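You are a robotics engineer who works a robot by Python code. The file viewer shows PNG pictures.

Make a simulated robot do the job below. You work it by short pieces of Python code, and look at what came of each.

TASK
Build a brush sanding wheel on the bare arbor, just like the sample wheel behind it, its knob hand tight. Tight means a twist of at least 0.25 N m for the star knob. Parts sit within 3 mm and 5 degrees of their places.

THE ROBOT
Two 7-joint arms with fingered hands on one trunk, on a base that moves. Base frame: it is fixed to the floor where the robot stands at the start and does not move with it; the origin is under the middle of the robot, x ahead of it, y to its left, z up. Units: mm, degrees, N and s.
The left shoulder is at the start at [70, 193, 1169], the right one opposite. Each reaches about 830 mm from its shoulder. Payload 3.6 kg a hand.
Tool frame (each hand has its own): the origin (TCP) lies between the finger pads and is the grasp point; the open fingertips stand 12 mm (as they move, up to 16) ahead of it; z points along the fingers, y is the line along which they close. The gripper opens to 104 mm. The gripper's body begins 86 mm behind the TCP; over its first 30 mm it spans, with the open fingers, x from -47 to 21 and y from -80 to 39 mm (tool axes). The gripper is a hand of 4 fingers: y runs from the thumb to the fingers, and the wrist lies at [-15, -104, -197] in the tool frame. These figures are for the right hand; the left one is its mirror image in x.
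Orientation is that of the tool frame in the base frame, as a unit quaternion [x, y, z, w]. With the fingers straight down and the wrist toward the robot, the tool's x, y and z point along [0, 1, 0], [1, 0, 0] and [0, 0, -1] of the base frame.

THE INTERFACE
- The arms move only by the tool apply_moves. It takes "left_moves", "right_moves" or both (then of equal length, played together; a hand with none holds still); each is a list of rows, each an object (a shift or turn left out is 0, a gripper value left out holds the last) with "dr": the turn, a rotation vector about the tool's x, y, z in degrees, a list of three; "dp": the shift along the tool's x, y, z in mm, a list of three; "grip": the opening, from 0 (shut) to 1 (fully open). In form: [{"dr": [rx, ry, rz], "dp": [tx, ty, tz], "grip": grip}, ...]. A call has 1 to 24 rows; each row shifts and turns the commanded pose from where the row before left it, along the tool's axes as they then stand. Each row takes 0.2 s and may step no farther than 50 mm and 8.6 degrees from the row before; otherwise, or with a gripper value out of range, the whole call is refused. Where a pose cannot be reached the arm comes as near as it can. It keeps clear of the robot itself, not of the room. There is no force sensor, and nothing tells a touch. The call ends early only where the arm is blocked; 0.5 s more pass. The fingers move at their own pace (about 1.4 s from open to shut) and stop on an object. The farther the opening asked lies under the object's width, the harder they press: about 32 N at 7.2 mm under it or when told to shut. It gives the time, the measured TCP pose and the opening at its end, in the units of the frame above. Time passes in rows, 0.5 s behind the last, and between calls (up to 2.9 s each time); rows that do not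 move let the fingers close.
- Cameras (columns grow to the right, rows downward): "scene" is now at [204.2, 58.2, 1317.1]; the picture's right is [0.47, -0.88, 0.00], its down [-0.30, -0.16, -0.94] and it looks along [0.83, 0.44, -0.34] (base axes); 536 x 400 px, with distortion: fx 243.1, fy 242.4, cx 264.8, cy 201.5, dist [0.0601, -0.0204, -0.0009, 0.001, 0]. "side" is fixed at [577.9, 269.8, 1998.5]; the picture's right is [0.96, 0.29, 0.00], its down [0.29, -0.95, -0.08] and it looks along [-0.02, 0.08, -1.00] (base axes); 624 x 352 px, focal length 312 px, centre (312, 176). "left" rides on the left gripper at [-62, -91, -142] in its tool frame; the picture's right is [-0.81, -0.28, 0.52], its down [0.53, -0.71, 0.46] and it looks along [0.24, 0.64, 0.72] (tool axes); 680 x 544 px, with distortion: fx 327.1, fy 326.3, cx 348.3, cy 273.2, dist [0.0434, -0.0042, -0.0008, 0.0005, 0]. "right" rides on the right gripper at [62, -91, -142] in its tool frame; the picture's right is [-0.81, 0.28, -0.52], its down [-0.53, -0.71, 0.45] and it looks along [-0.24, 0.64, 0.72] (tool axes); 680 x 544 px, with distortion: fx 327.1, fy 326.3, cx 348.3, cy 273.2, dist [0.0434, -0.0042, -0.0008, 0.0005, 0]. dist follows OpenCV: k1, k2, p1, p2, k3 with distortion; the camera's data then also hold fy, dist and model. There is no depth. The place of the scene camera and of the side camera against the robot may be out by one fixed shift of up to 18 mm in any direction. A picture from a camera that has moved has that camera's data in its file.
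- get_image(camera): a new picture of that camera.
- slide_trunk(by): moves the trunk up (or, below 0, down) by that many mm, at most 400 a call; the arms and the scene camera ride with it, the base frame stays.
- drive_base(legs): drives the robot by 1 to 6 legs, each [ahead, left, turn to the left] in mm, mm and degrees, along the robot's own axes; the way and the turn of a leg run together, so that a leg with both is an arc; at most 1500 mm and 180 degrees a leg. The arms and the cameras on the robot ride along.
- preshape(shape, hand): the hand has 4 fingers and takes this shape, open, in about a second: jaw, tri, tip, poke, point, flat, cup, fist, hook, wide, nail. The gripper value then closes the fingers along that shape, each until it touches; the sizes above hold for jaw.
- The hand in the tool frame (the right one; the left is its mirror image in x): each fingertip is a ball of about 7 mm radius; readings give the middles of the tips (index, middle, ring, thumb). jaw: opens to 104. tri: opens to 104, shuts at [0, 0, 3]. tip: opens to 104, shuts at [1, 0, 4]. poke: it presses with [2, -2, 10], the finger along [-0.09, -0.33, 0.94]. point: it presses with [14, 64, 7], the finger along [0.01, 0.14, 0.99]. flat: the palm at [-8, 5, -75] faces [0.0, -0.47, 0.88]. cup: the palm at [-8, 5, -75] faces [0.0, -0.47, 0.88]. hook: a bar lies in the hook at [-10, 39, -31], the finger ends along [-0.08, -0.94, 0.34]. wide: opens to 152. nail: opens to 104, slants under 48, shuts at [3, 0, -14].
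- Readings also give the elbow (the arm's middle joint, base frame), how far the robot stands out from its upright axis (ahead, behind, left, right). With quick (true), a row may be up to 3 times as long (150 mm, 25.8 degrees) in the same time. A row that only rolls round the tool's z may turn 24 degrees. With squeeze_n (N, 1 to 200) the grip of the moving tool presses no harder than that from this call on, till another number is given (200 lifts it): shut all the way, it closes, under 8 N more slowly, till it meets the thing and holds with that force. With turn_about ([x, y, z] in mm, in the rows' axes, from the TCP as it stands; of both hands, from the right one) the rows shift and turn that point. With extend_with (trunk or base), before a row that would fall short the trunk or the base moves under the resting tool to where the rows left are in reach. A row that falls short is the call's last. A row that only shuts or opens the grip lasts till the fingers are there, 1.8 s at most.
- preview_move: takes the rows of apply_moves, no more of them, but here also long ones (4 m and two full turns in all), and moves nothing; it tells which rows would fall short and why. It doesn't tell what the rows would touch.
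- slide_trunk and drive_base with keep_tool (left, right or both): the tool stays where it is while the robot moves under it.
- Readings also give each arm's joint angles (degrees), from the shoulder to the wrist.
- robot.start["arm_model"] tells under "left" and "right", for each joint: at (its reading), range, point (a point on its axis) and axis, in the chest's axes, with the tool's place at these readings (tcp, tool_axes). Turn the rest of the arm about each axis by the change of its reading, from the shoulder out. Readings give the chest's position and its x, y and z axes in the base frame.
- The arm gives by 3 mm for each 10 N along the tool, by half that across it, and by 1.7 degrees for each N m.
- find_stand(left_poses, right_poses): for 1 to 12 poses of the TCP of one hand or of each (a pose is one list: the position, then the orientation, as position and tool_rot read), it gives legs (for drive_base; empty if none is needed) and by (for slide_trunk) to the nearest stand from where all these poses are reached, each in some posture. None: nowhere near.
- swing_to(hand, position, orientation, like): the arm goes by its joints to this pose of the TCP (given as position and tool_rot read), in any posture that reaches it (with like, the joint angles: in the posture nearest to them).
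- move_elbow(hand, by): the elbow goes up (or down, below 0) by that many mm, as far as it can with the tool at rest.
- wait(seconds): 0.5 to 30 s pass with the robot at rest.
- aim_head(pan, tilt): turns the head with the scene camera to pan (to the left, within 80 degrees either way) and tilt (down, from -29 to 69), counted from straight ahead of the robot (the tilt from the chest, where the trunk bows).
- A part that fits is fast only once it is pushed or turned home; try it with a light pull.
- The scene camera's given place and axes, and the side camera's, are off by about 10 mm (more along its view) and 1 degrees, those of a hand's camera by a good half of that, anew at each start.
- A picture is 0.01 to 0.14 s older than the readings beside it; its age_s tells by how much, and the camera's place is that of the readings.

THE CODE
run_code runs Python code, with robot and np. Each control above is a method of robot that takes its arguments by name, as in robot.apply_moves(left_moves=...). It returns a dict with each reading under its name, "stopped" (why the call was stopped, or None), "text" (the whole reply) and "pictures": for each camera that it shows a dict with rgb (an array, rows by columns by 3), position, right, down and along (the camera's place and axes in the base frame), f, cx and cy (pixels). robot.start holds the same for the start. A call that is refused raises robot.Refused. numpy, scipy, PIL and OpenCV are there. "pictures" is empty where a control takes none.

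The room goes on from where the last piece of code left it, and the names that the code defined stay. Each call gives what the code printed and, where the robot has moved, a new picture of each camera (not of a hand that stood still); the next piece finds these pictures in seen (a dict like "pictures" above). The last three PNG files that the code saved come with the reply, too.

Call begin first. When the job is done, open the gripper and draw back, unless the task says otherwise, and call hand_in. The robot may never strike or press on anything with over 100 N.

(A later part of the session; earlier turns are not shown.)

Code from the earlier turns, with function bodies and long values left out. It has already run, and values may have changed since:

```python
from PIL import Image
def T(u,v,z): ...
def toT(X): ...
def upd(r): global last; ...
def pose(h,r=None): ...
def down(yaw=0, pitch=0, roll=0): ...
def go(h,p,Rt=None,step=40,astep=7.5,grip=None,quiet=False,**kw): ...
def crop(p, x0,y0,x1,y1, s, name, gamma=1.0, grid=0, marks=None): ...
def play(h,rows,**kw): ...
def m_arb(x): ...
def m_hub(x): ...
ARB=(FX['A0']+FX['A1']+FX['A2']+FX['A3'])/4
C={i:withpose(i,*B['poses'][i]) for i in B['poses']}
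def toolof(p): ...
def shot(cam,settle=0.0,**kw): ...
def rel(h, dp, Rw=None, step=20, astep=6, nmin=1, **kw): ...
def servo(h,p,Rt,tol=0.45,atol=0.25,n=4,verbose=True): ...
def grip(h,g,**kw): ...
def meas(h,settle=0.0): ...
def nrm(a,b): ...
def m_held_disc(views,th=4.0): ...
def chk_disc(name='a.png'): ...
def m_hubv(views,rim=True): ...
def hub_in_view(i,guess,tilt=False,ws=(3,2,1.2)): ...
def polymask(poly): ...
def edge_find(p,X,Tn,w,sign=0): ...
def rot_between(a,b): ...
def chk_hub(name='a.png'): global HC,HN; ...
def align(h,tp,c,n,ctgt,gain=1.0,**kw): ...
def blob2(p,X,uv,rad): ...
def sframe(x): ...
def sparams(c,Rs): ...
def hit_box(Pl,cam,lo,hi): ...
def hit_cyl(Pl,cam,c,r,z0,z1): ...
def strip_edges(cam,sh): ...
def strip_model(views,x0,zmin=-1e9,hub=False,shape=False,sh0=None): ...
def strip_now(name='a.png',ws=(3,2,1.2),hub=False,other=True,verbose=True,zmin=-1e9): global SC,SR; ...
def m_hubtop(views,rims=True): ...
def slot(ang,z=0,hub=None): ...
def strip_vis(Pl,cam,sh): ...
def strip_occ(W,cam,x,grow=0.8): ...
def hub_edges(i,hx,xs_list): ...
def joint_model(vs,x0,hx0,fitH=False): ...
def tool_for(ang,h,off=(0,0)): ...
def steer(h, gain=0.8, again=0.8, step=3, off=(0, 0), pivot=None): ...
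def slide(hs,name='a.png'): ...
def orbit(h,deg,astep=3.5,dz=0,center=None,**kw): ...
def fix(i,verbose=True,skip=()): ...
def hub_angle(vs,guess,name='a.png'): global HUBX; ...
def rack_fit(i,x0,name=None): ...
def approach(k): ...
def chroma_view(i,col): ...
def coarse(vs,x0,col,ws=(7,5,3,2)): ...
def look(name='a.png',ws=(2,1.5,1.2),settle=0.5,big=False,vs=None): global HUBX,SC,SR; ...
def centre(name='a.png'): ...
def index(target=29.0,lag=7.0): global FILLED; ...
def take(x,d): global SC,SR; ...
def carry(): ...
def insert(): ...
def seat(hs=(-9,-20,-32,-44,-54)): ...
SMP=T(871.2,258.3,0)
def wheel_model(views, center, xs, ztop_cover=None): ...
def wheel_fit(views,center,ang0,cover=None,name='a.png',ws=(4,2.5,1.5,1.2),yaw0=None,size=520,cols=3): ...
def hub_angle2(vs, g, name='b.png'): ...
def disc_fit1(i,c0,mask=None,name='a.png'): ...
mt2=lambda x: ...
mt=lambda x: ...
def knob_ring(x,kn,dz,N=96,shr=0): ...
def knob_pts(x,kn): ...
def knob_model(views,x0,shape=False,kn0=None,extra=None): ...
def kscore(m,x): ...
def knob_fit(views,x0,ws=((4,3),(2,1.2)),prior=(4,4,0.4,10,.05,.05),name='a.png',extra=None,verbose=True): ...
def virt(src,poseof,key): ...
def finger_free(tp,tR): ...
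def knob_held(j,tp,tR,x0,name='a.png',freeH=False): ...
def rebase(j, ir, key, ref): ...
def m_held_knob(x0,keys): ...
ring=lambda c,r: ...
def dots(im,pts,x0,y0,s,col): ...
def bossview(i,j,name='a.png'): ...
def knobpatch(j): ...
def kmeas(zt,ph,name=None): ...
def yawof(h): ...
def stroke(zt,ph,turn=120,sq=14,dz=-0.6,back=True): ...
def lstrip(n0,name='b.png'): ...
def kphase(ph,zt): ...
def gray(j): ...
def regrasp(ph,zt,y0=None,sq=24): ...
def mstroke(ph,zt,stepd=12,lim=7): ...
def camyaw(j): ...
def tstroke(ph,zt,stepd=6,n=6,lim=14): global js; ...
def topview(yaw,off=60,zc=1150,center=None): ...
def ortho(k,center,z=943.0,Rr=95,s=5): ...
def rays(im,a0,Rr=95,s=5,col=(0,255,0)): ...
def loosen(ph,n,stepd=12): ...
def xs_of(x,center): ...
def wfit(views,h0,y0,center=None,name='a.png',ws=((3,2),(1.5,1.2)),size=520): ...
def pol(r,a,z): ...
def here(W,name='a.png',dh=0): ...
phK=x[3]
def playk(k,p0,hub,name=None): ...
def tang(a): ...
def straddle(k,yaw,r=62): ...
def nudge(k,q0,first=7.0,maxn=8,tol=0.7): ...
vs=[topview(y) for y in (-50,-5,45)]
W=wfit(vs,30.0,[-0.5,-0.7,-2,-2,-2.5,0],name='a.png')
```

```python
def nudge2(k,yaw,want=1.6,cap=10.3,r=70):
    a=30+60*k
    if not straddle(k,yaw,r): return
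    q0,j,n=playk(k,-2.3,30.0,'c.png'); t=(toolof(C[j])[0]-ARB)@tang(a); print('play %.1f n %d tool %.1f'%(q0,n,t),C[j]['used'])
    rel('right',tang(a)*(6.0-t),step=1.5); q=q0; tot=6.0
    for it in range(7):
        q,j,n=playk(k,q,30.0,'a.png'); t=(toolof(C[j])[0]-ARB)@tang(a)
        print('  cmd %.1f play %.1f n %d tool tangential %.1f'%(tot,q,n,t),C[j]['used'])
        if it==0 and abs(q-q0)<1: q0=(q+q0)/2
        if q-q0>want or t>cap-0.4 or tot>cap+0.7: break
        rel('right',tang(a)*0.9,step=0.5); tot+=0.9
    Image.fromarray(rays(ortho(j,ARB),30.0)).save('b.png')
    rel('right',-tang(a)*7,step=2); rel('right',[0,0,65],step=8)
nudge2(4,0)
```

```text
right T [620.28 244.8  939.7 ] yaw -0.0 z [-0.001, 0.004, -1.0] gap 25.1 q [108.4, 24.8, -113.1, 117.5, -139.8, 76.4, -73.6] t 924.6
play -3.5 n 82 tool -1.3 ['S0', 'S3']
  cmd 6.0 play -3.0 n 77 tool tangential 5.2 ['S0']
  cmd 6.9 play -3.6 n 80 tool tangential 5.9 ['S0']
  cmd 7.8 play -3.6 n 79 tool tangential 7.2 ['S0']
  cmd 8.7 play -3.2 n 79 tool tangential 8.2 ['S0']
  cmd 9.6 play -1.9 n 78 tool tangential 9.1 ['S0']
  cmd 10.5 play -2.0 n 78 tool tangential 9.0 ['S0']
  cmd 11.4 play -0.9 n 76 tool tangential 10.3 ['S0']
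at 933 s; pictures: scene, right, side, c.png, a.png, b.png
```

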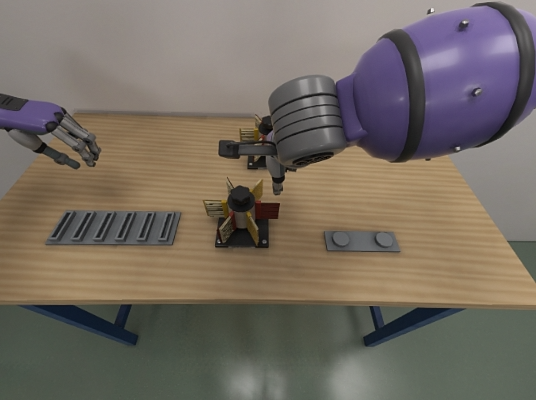

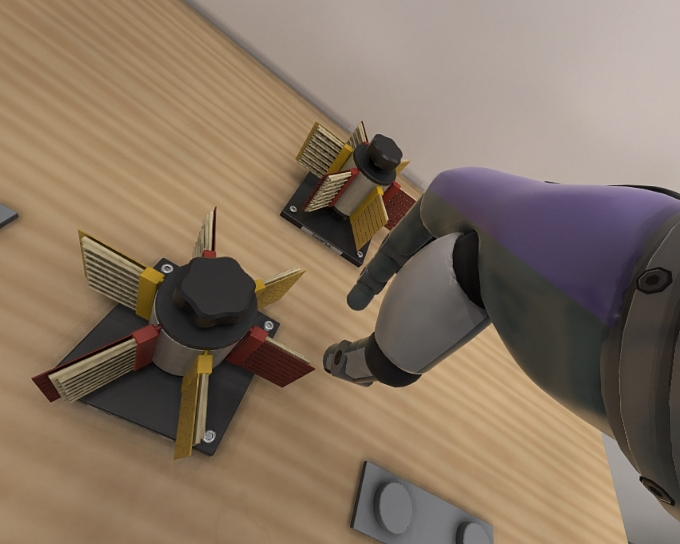

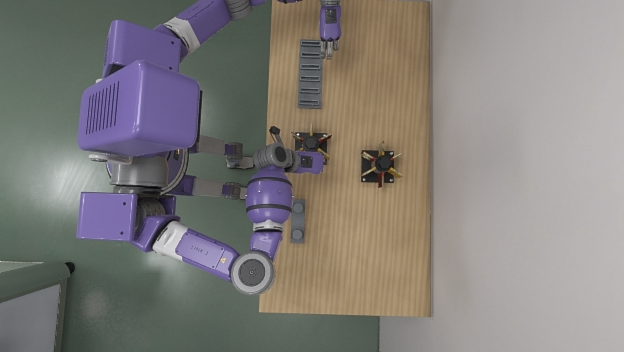

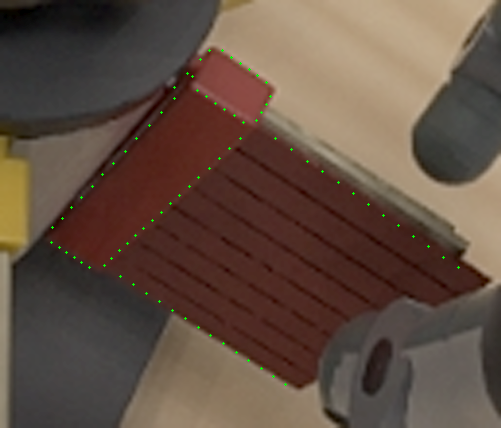

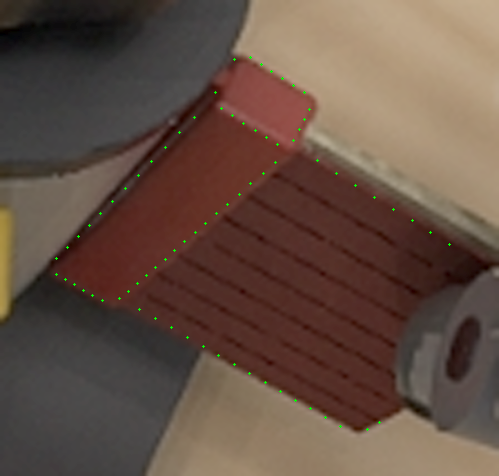

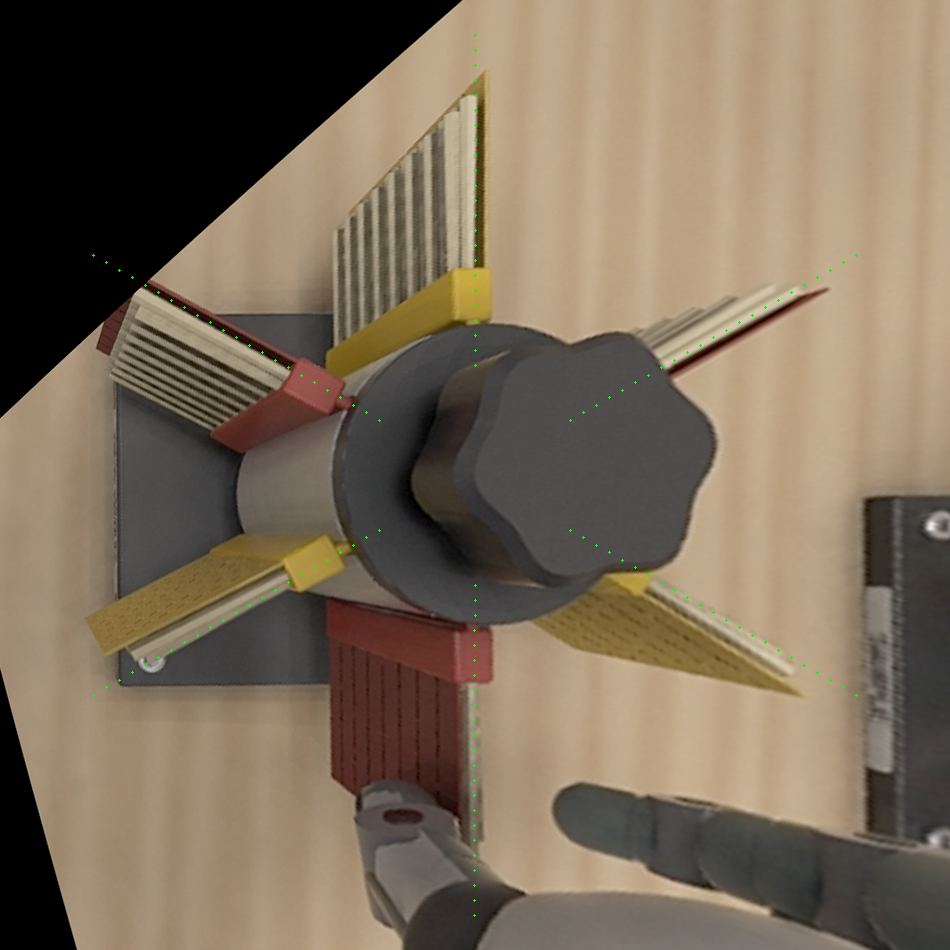

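```python
nudge2(3,-48)
upd(robot.preshape(shape='tri',hand='right'))
p,_=pose('right'); print(toT(p))
vs=[topview(y) for y in (-50,-5,45)]
W=wfit(vs,30.0,[0,-0.5,1,0,0,0],name='a.png')
xs=wheel_fit(vs,ARB,W[0],cover=948.5,name=None,yaw0=W[1:7],ws=(1.5,1.5,1.2,1.2))
Image.fromarray(rays(ortho(vs[1],ARB),30.0)).save('b.png'); Image.fromarray(rays(ortho(vs[0],ARB),30.0)).save('c.png')
```

```text
right T [559.34 282.   937.9 ] yaw -48.3 z [-0.002, 0.001, -1.0] gap 25.1 q [112.3, -0.2, -115.9, 106.5, -108.8, 97.9, -22.5] t 937.5
play -3.2 n 79 tool 0.3 ['A0', 'S0', 'S3']
  cmd 6.0 play -3.3 n 78 tool tangential 6.1 ['A0', 'S0', 'S3']
  cmd 6.9 play -3.0 n 79 tool tangential 7.2 ['A0', 'S0', 'S3']
  cmd 7.8 play -2.5 n 79 tool tangential 8.3 ['A0', 'S0', 'S3']
  cmd 8.7 play -1.7 n 91 tool tangential 9.0 ['A0', 'S0', 'S3']
  cmd 9.6 play -1.0 n 90 tool tangential 9.6 ['A0', 'S0', 'S3']
[ 559.69  279.52 1004.4 ]
fix 582 right ['A0', 'A1', 'S0'] [ 0.56  0.32 -0.48  0.04 -0.04  0.1 ] res 0.07
fix 583 right ['A0', 'A1', 'A2', 'S0'] [-0.37  0.5  -0.23 -0.    0.08  0.05] res 0.28
fix 584 right ['A2', 'A3', 'S3'] [-0.15  0.59 -0.52  0.08  0.06  0.06] res 0.28
hub 29.7 play [1.  0.2 1.7 0.2 0.7 0.8] off [ 0.02 -0.22] n [113, 199, 259, 211, 193, 90] score 0.47
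0 root angle 29.2 r 28.5 direction 31.3 tip angle 30.6 top z 943.4 tilt [0.46 1.66]
1 root angle 90.6 r 28.7 direction 89.1 tip angle 89.6 top z 944.2 tilt [0.15 1.06]
2 root angle 150.8 r 28.7 direction 151.1 tip angle 151.0 top z 944.7 tilt [-0.37  1.56]
3 root angle 209.8 r 29.4 direction 210.1 tip angle 210.0 top z 944.1 tilt [-0.35  0.8 ]
4 root angle 269.9 r 28.9 direction 270.9 tip angle 270.5 top z 943.5 tilt [-0.85  1.62]
5 root angle 329.3 r 29.0 direction 330.9 tip angle 330.3 top z 943.3 tilt [0.   0.44]
at 952 s; pictures: scene, right, side, a.png, b.png, c.png
```

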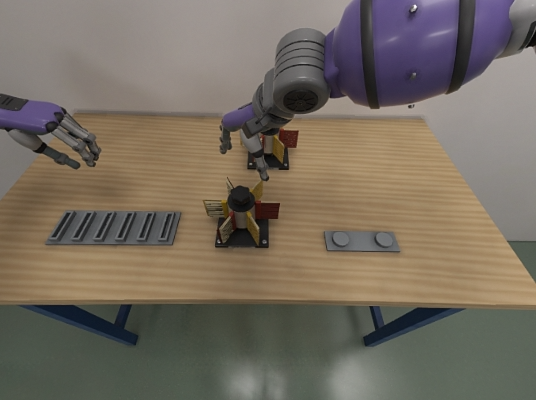

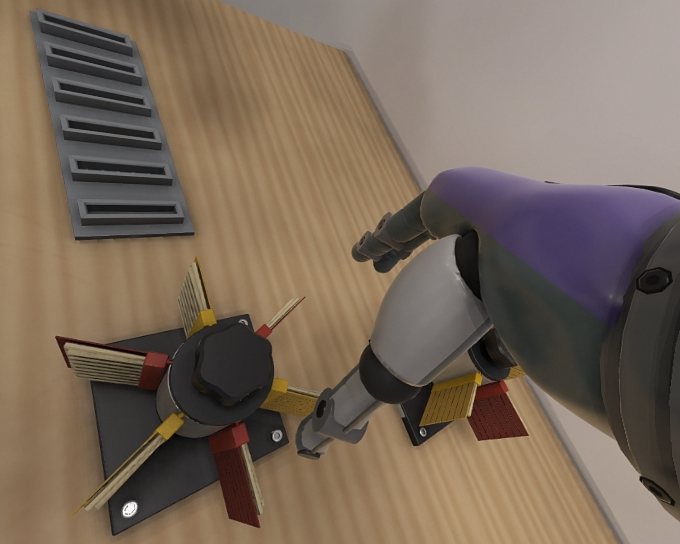

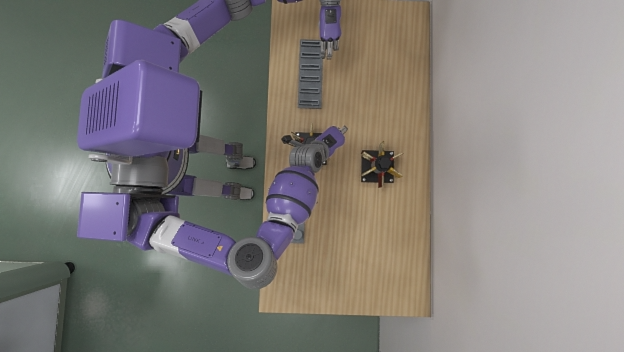

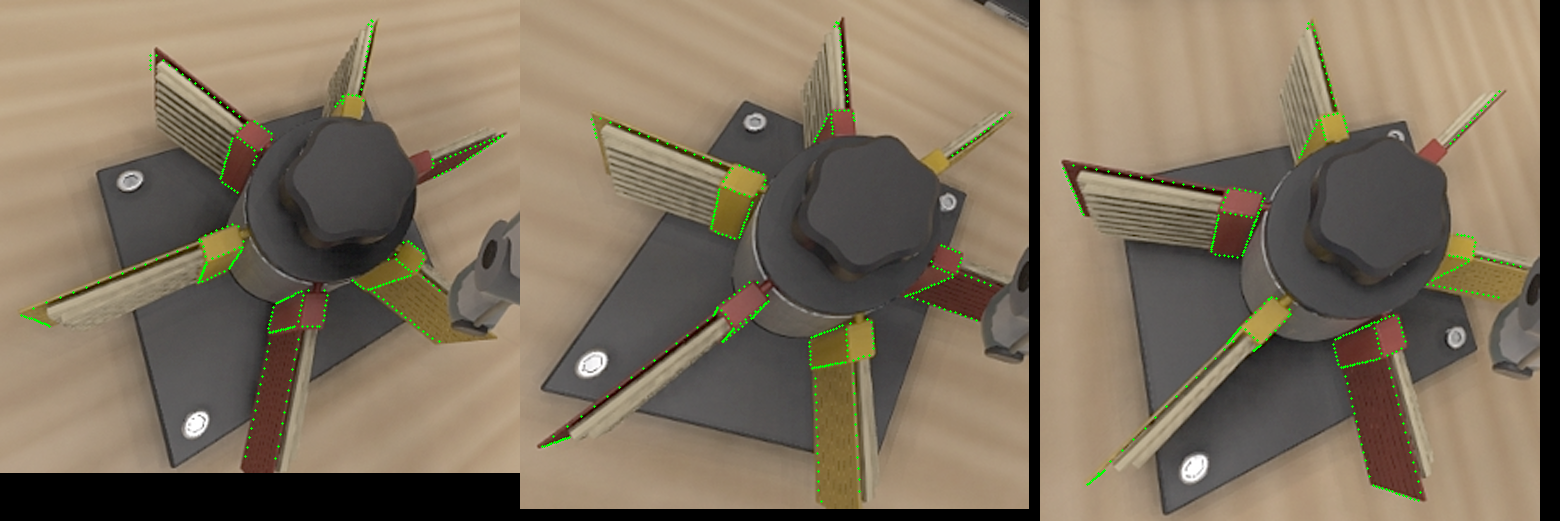

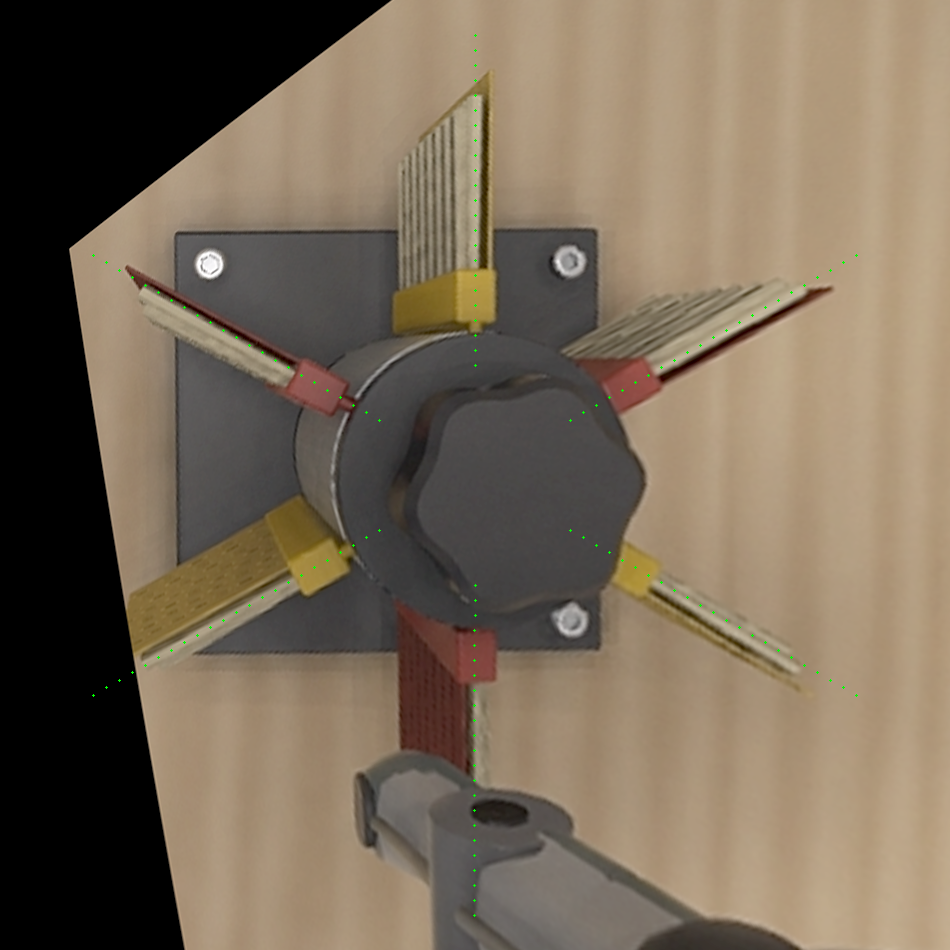

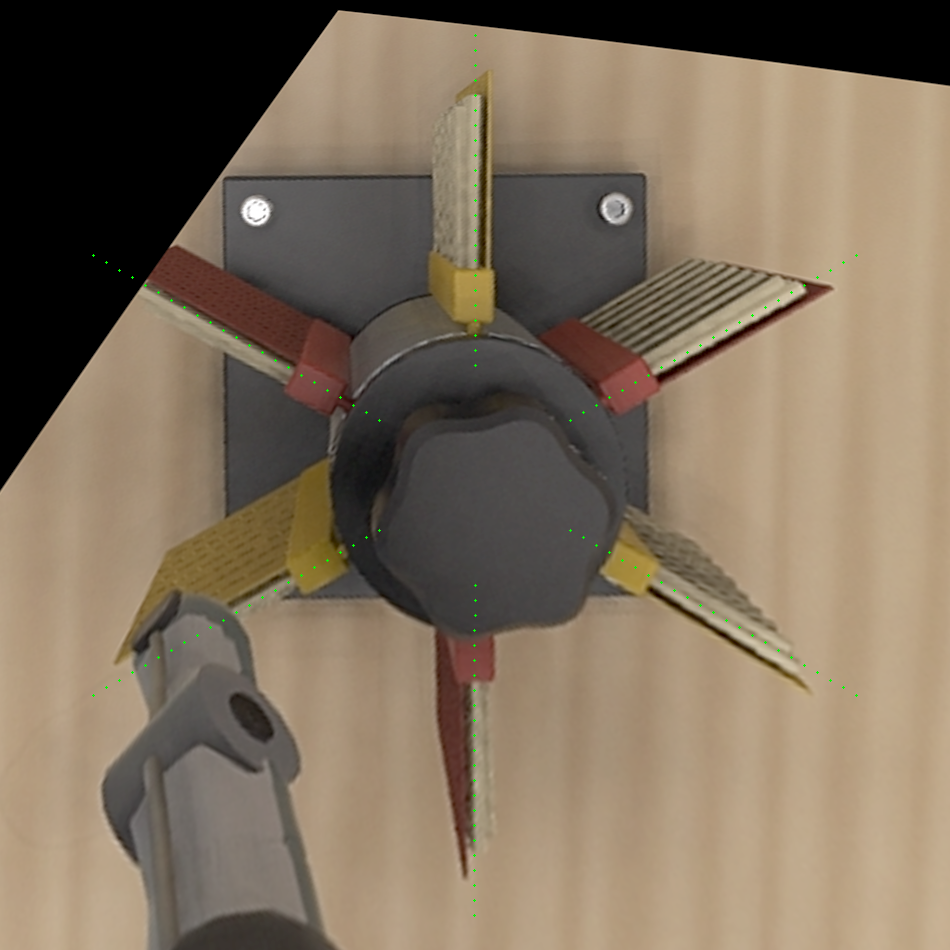

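```python
Image.fromarray(rays(ortho(vs[0],SMP),30.0)).save('a.png')
# view of my wheel from the same relative place as picture vs[0] has to the sample is not reachable with this yaw; use lower side views of both
go('right',T(640,170,1010),down(45),step=25)
k1=shot('right',0.5)
go('right',T(560,130,1010),down(20),step=25)
k2=shot('right',0.5)
Image.fromarray(C[k1]['rgb']).save('b.png')
Image.fromarray(C[k2]['rgb']).save('c.png')
```

```text
right T [ 638.97  170.23 1012.  ] yaw 44.8 z [0.001, 0.002, -1.0] gap 96.5 q [130.7, 45.2, -127.2, 116.5, -108.2, 31.3, -143.5] t 955.5
   err [-1.03  0.23  2.  ] 0.24 deg
fix 585 right ['A2', 'A3'] [ 0.3  -0.22 -0.16 -0.04 -0.03 -0.02] res 0.02
right T [ 561.89  129.52 1010.4 ] yaw 20.2 z [0.0, -0.003, -1.0] gap 96.5 q [127.7, 57.3, -123.9, 140.3, -135.6, 57.6, -101.6] t 957.6
   err [ 1.89 -0.48  0.4 ] 0.25 deg
fix 586 right ['A3', 'S0', 'S3'] [-0.79  0.07  0.09  0.02  0.08  0.03] res 0.08
at 958 s; pictures: scene, right, side, a.png, b.png, c.png
```

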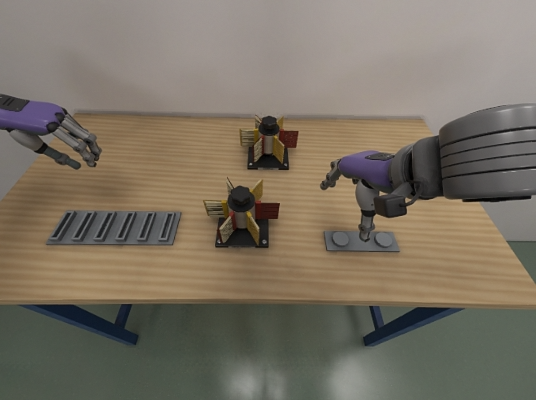

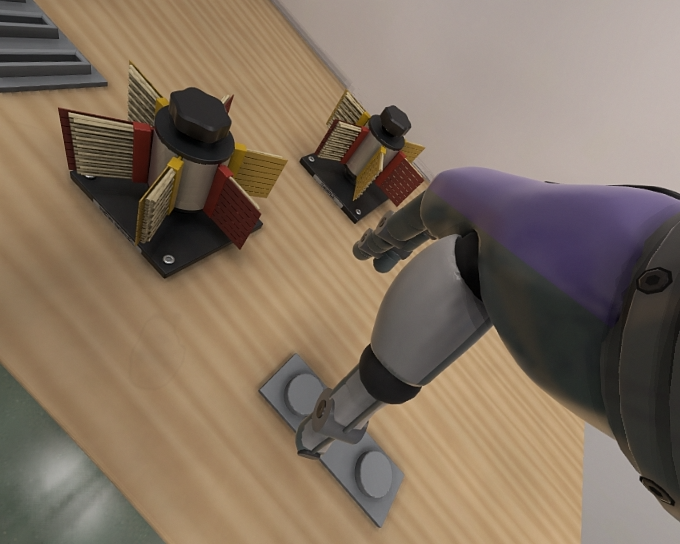

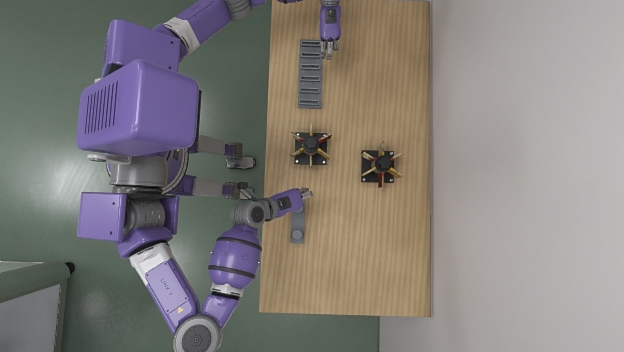

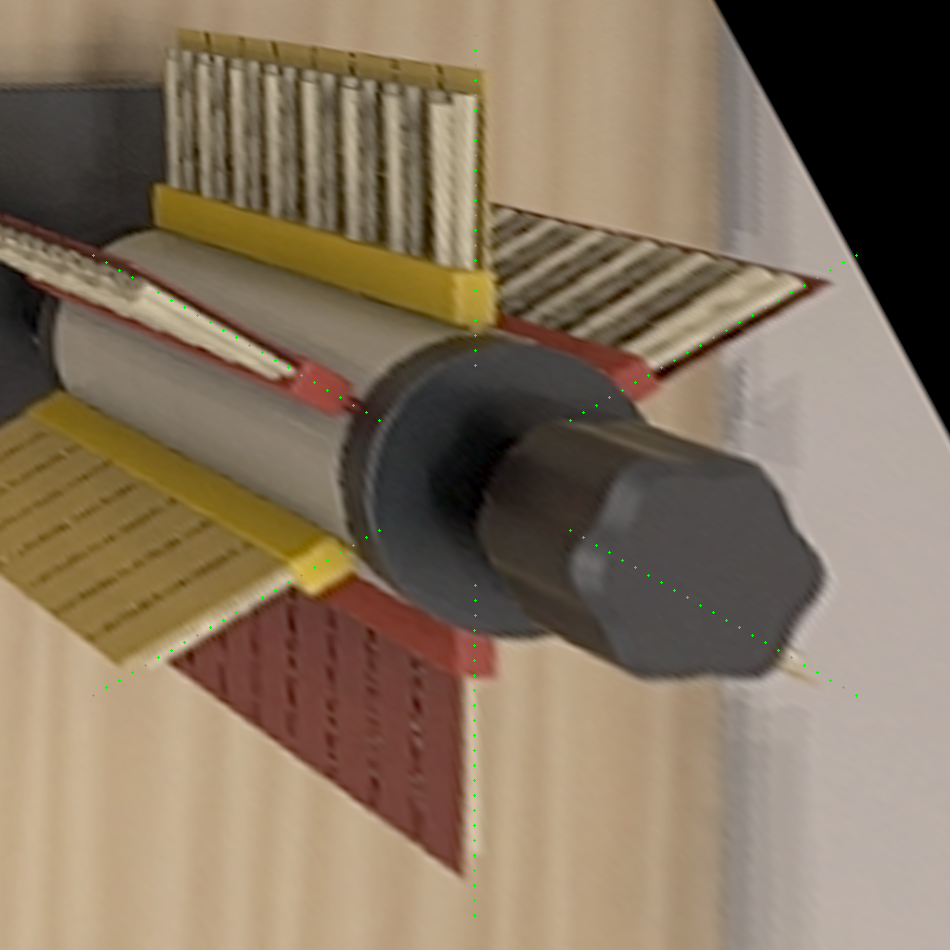

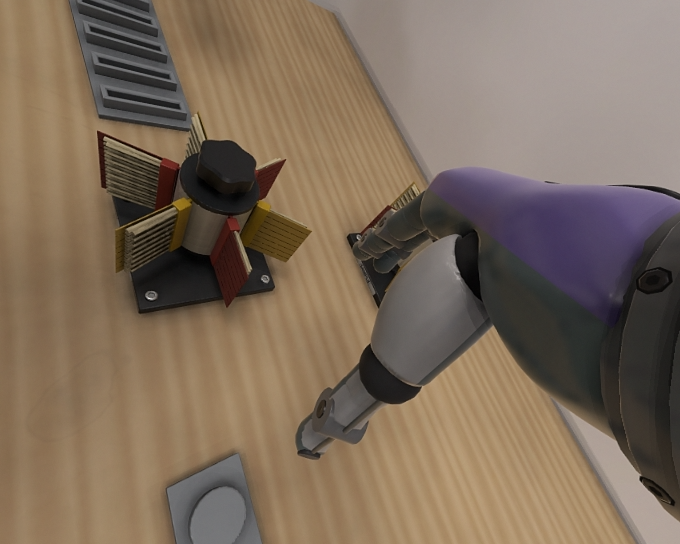

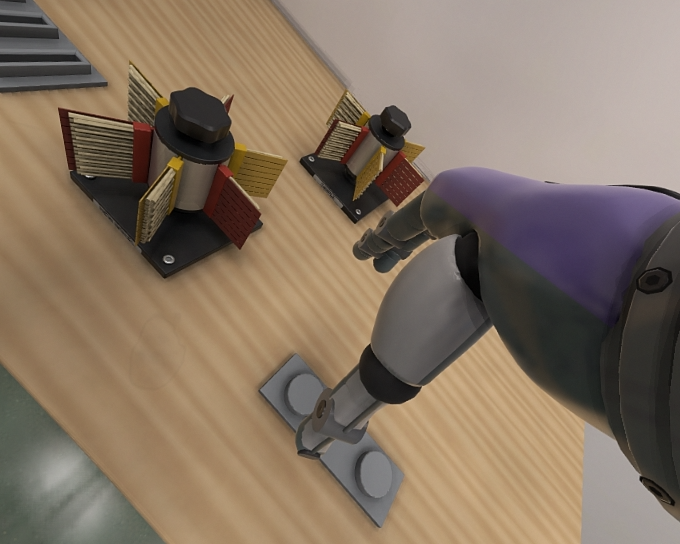

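```python
x,sc=knob_fit([k1,k2],[621,316.9,972.5,phK,0,0],prior=(1,1,4,10,.05,.05),name=None); print('phase before',phK)
play('left',[{'grip':1.0}]); play('right',[{'grip':1.0}])
go('left',T(640,620,1060),step=20)
go('right',T(560,90,1050),down(20),step=20)
upd(robot.wait(seconds=4))
k3=shot('right'); k4=shot('left')
x,sc=knob_fit([k3,k4],[621,316.9,972.5,phK,0,0],prior=(1,1,4,10,.05,.05),name='a.png')
s=robot.get_image(camera='scene')['pictures']['scene']
crop(s,170,100,340,265,5,'b.png',gamma=0.8);
```

```text
knob [  621.73   316.88   971.43 -1488.57     0.04     0.06] score 0.77
phase before -1490.5863889580182
left T [ 639.94  620.22 1058.7 ] yaw -84.8 z [0.029, -0.304, -0.952] gap 97.1 q [69.1, 59.2, -29.9, 63.5, 117.3, -100.0, -82.2] t 966.7
   err [-0.06  0.22 -1.3 ] 0.11 deg
right T [ 559.98   89.92 1054.3 ] yaw 19.8 z [0.001, 0.001, -1.0] gap 96.5 q [137.1, 68.1, -123.3, 141.6, -122.4, 57.1, -116.0] t 967.8
   err [-0.02 -0.08  4.3 ] 0.25 deg
fix 587 right ['A3', 'S0', 'S3'] [ 0.67 -0.16 -0.25 -0.05 -0.05 -0.02] res 0.08
fix 588 left ['A1'] [-0.03  0.15 -0.18  0.05  0.02  0.01] res 0.02
knob [  620.96   316.69   972.13 -1490.86    -0.01     0.05] score 0.84
at 973 s; pictures: scene, right, left, side, a.png, b.png
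```

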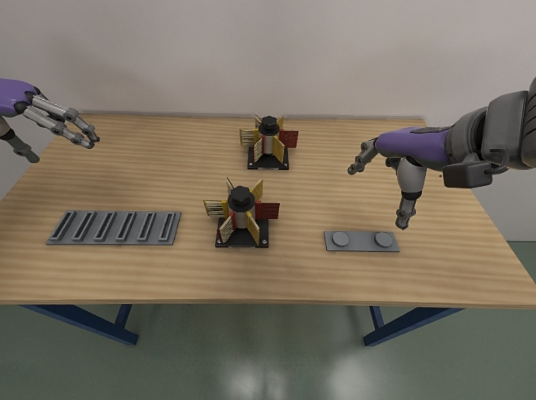

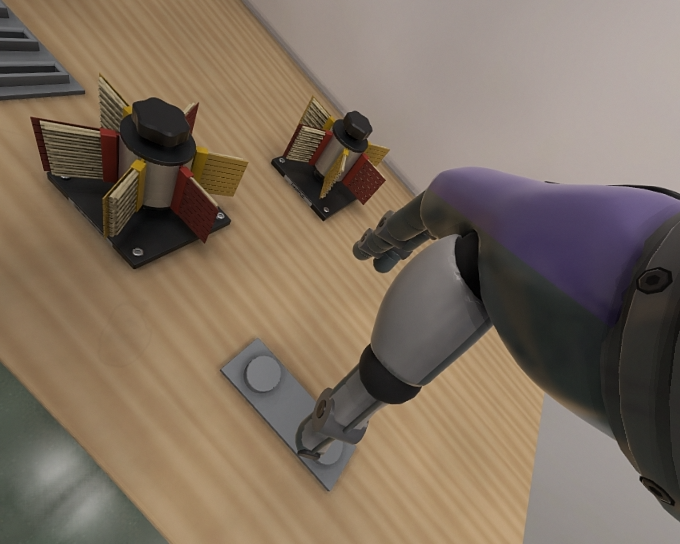

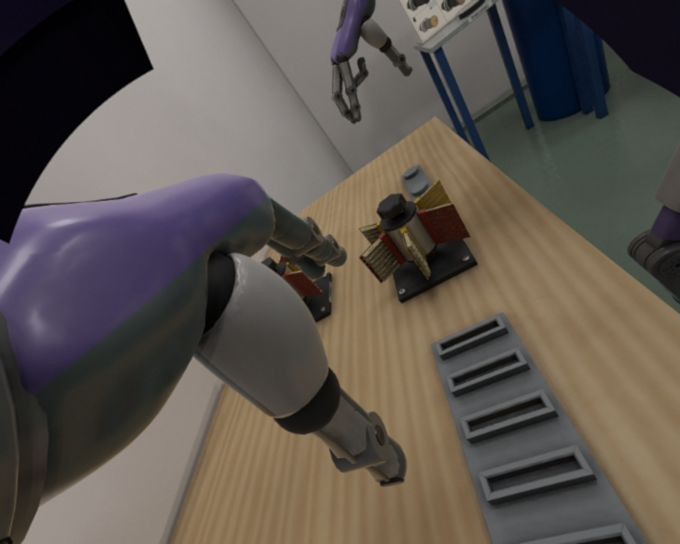

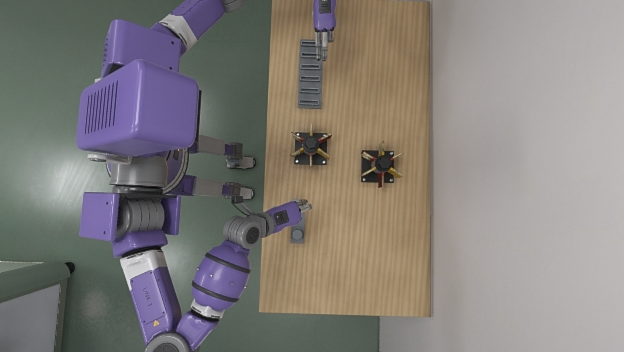

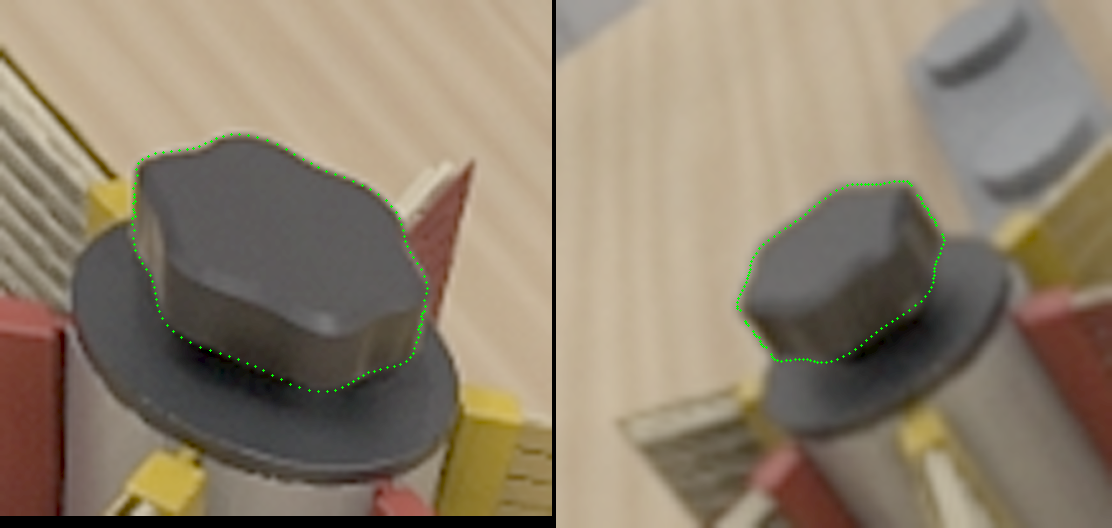

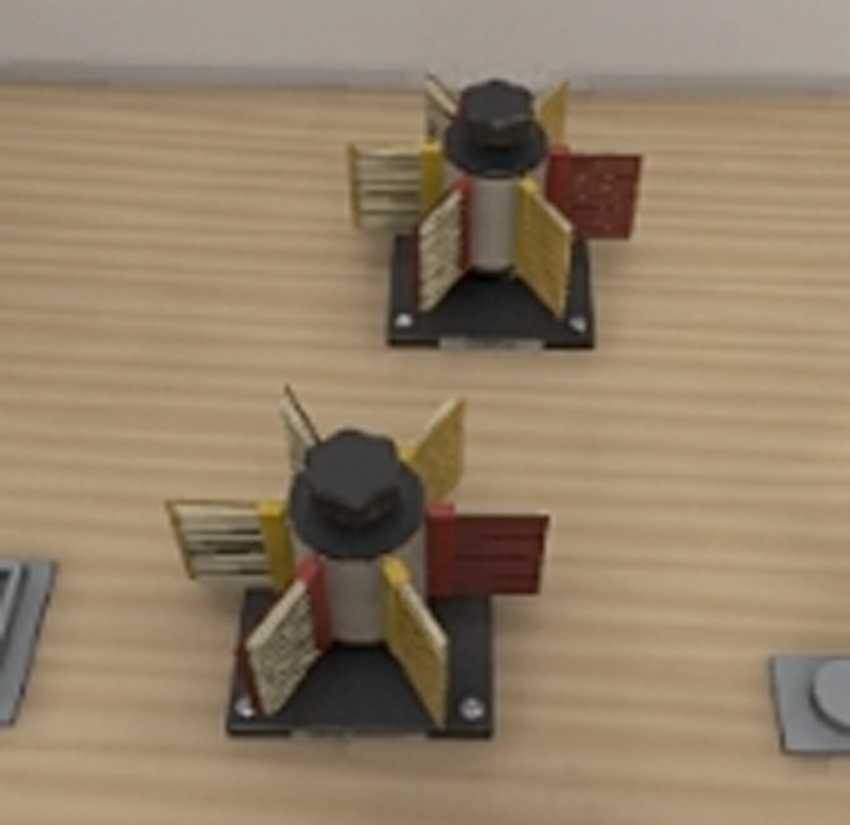

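Request:
hand_in()

```text
Handed in.
```

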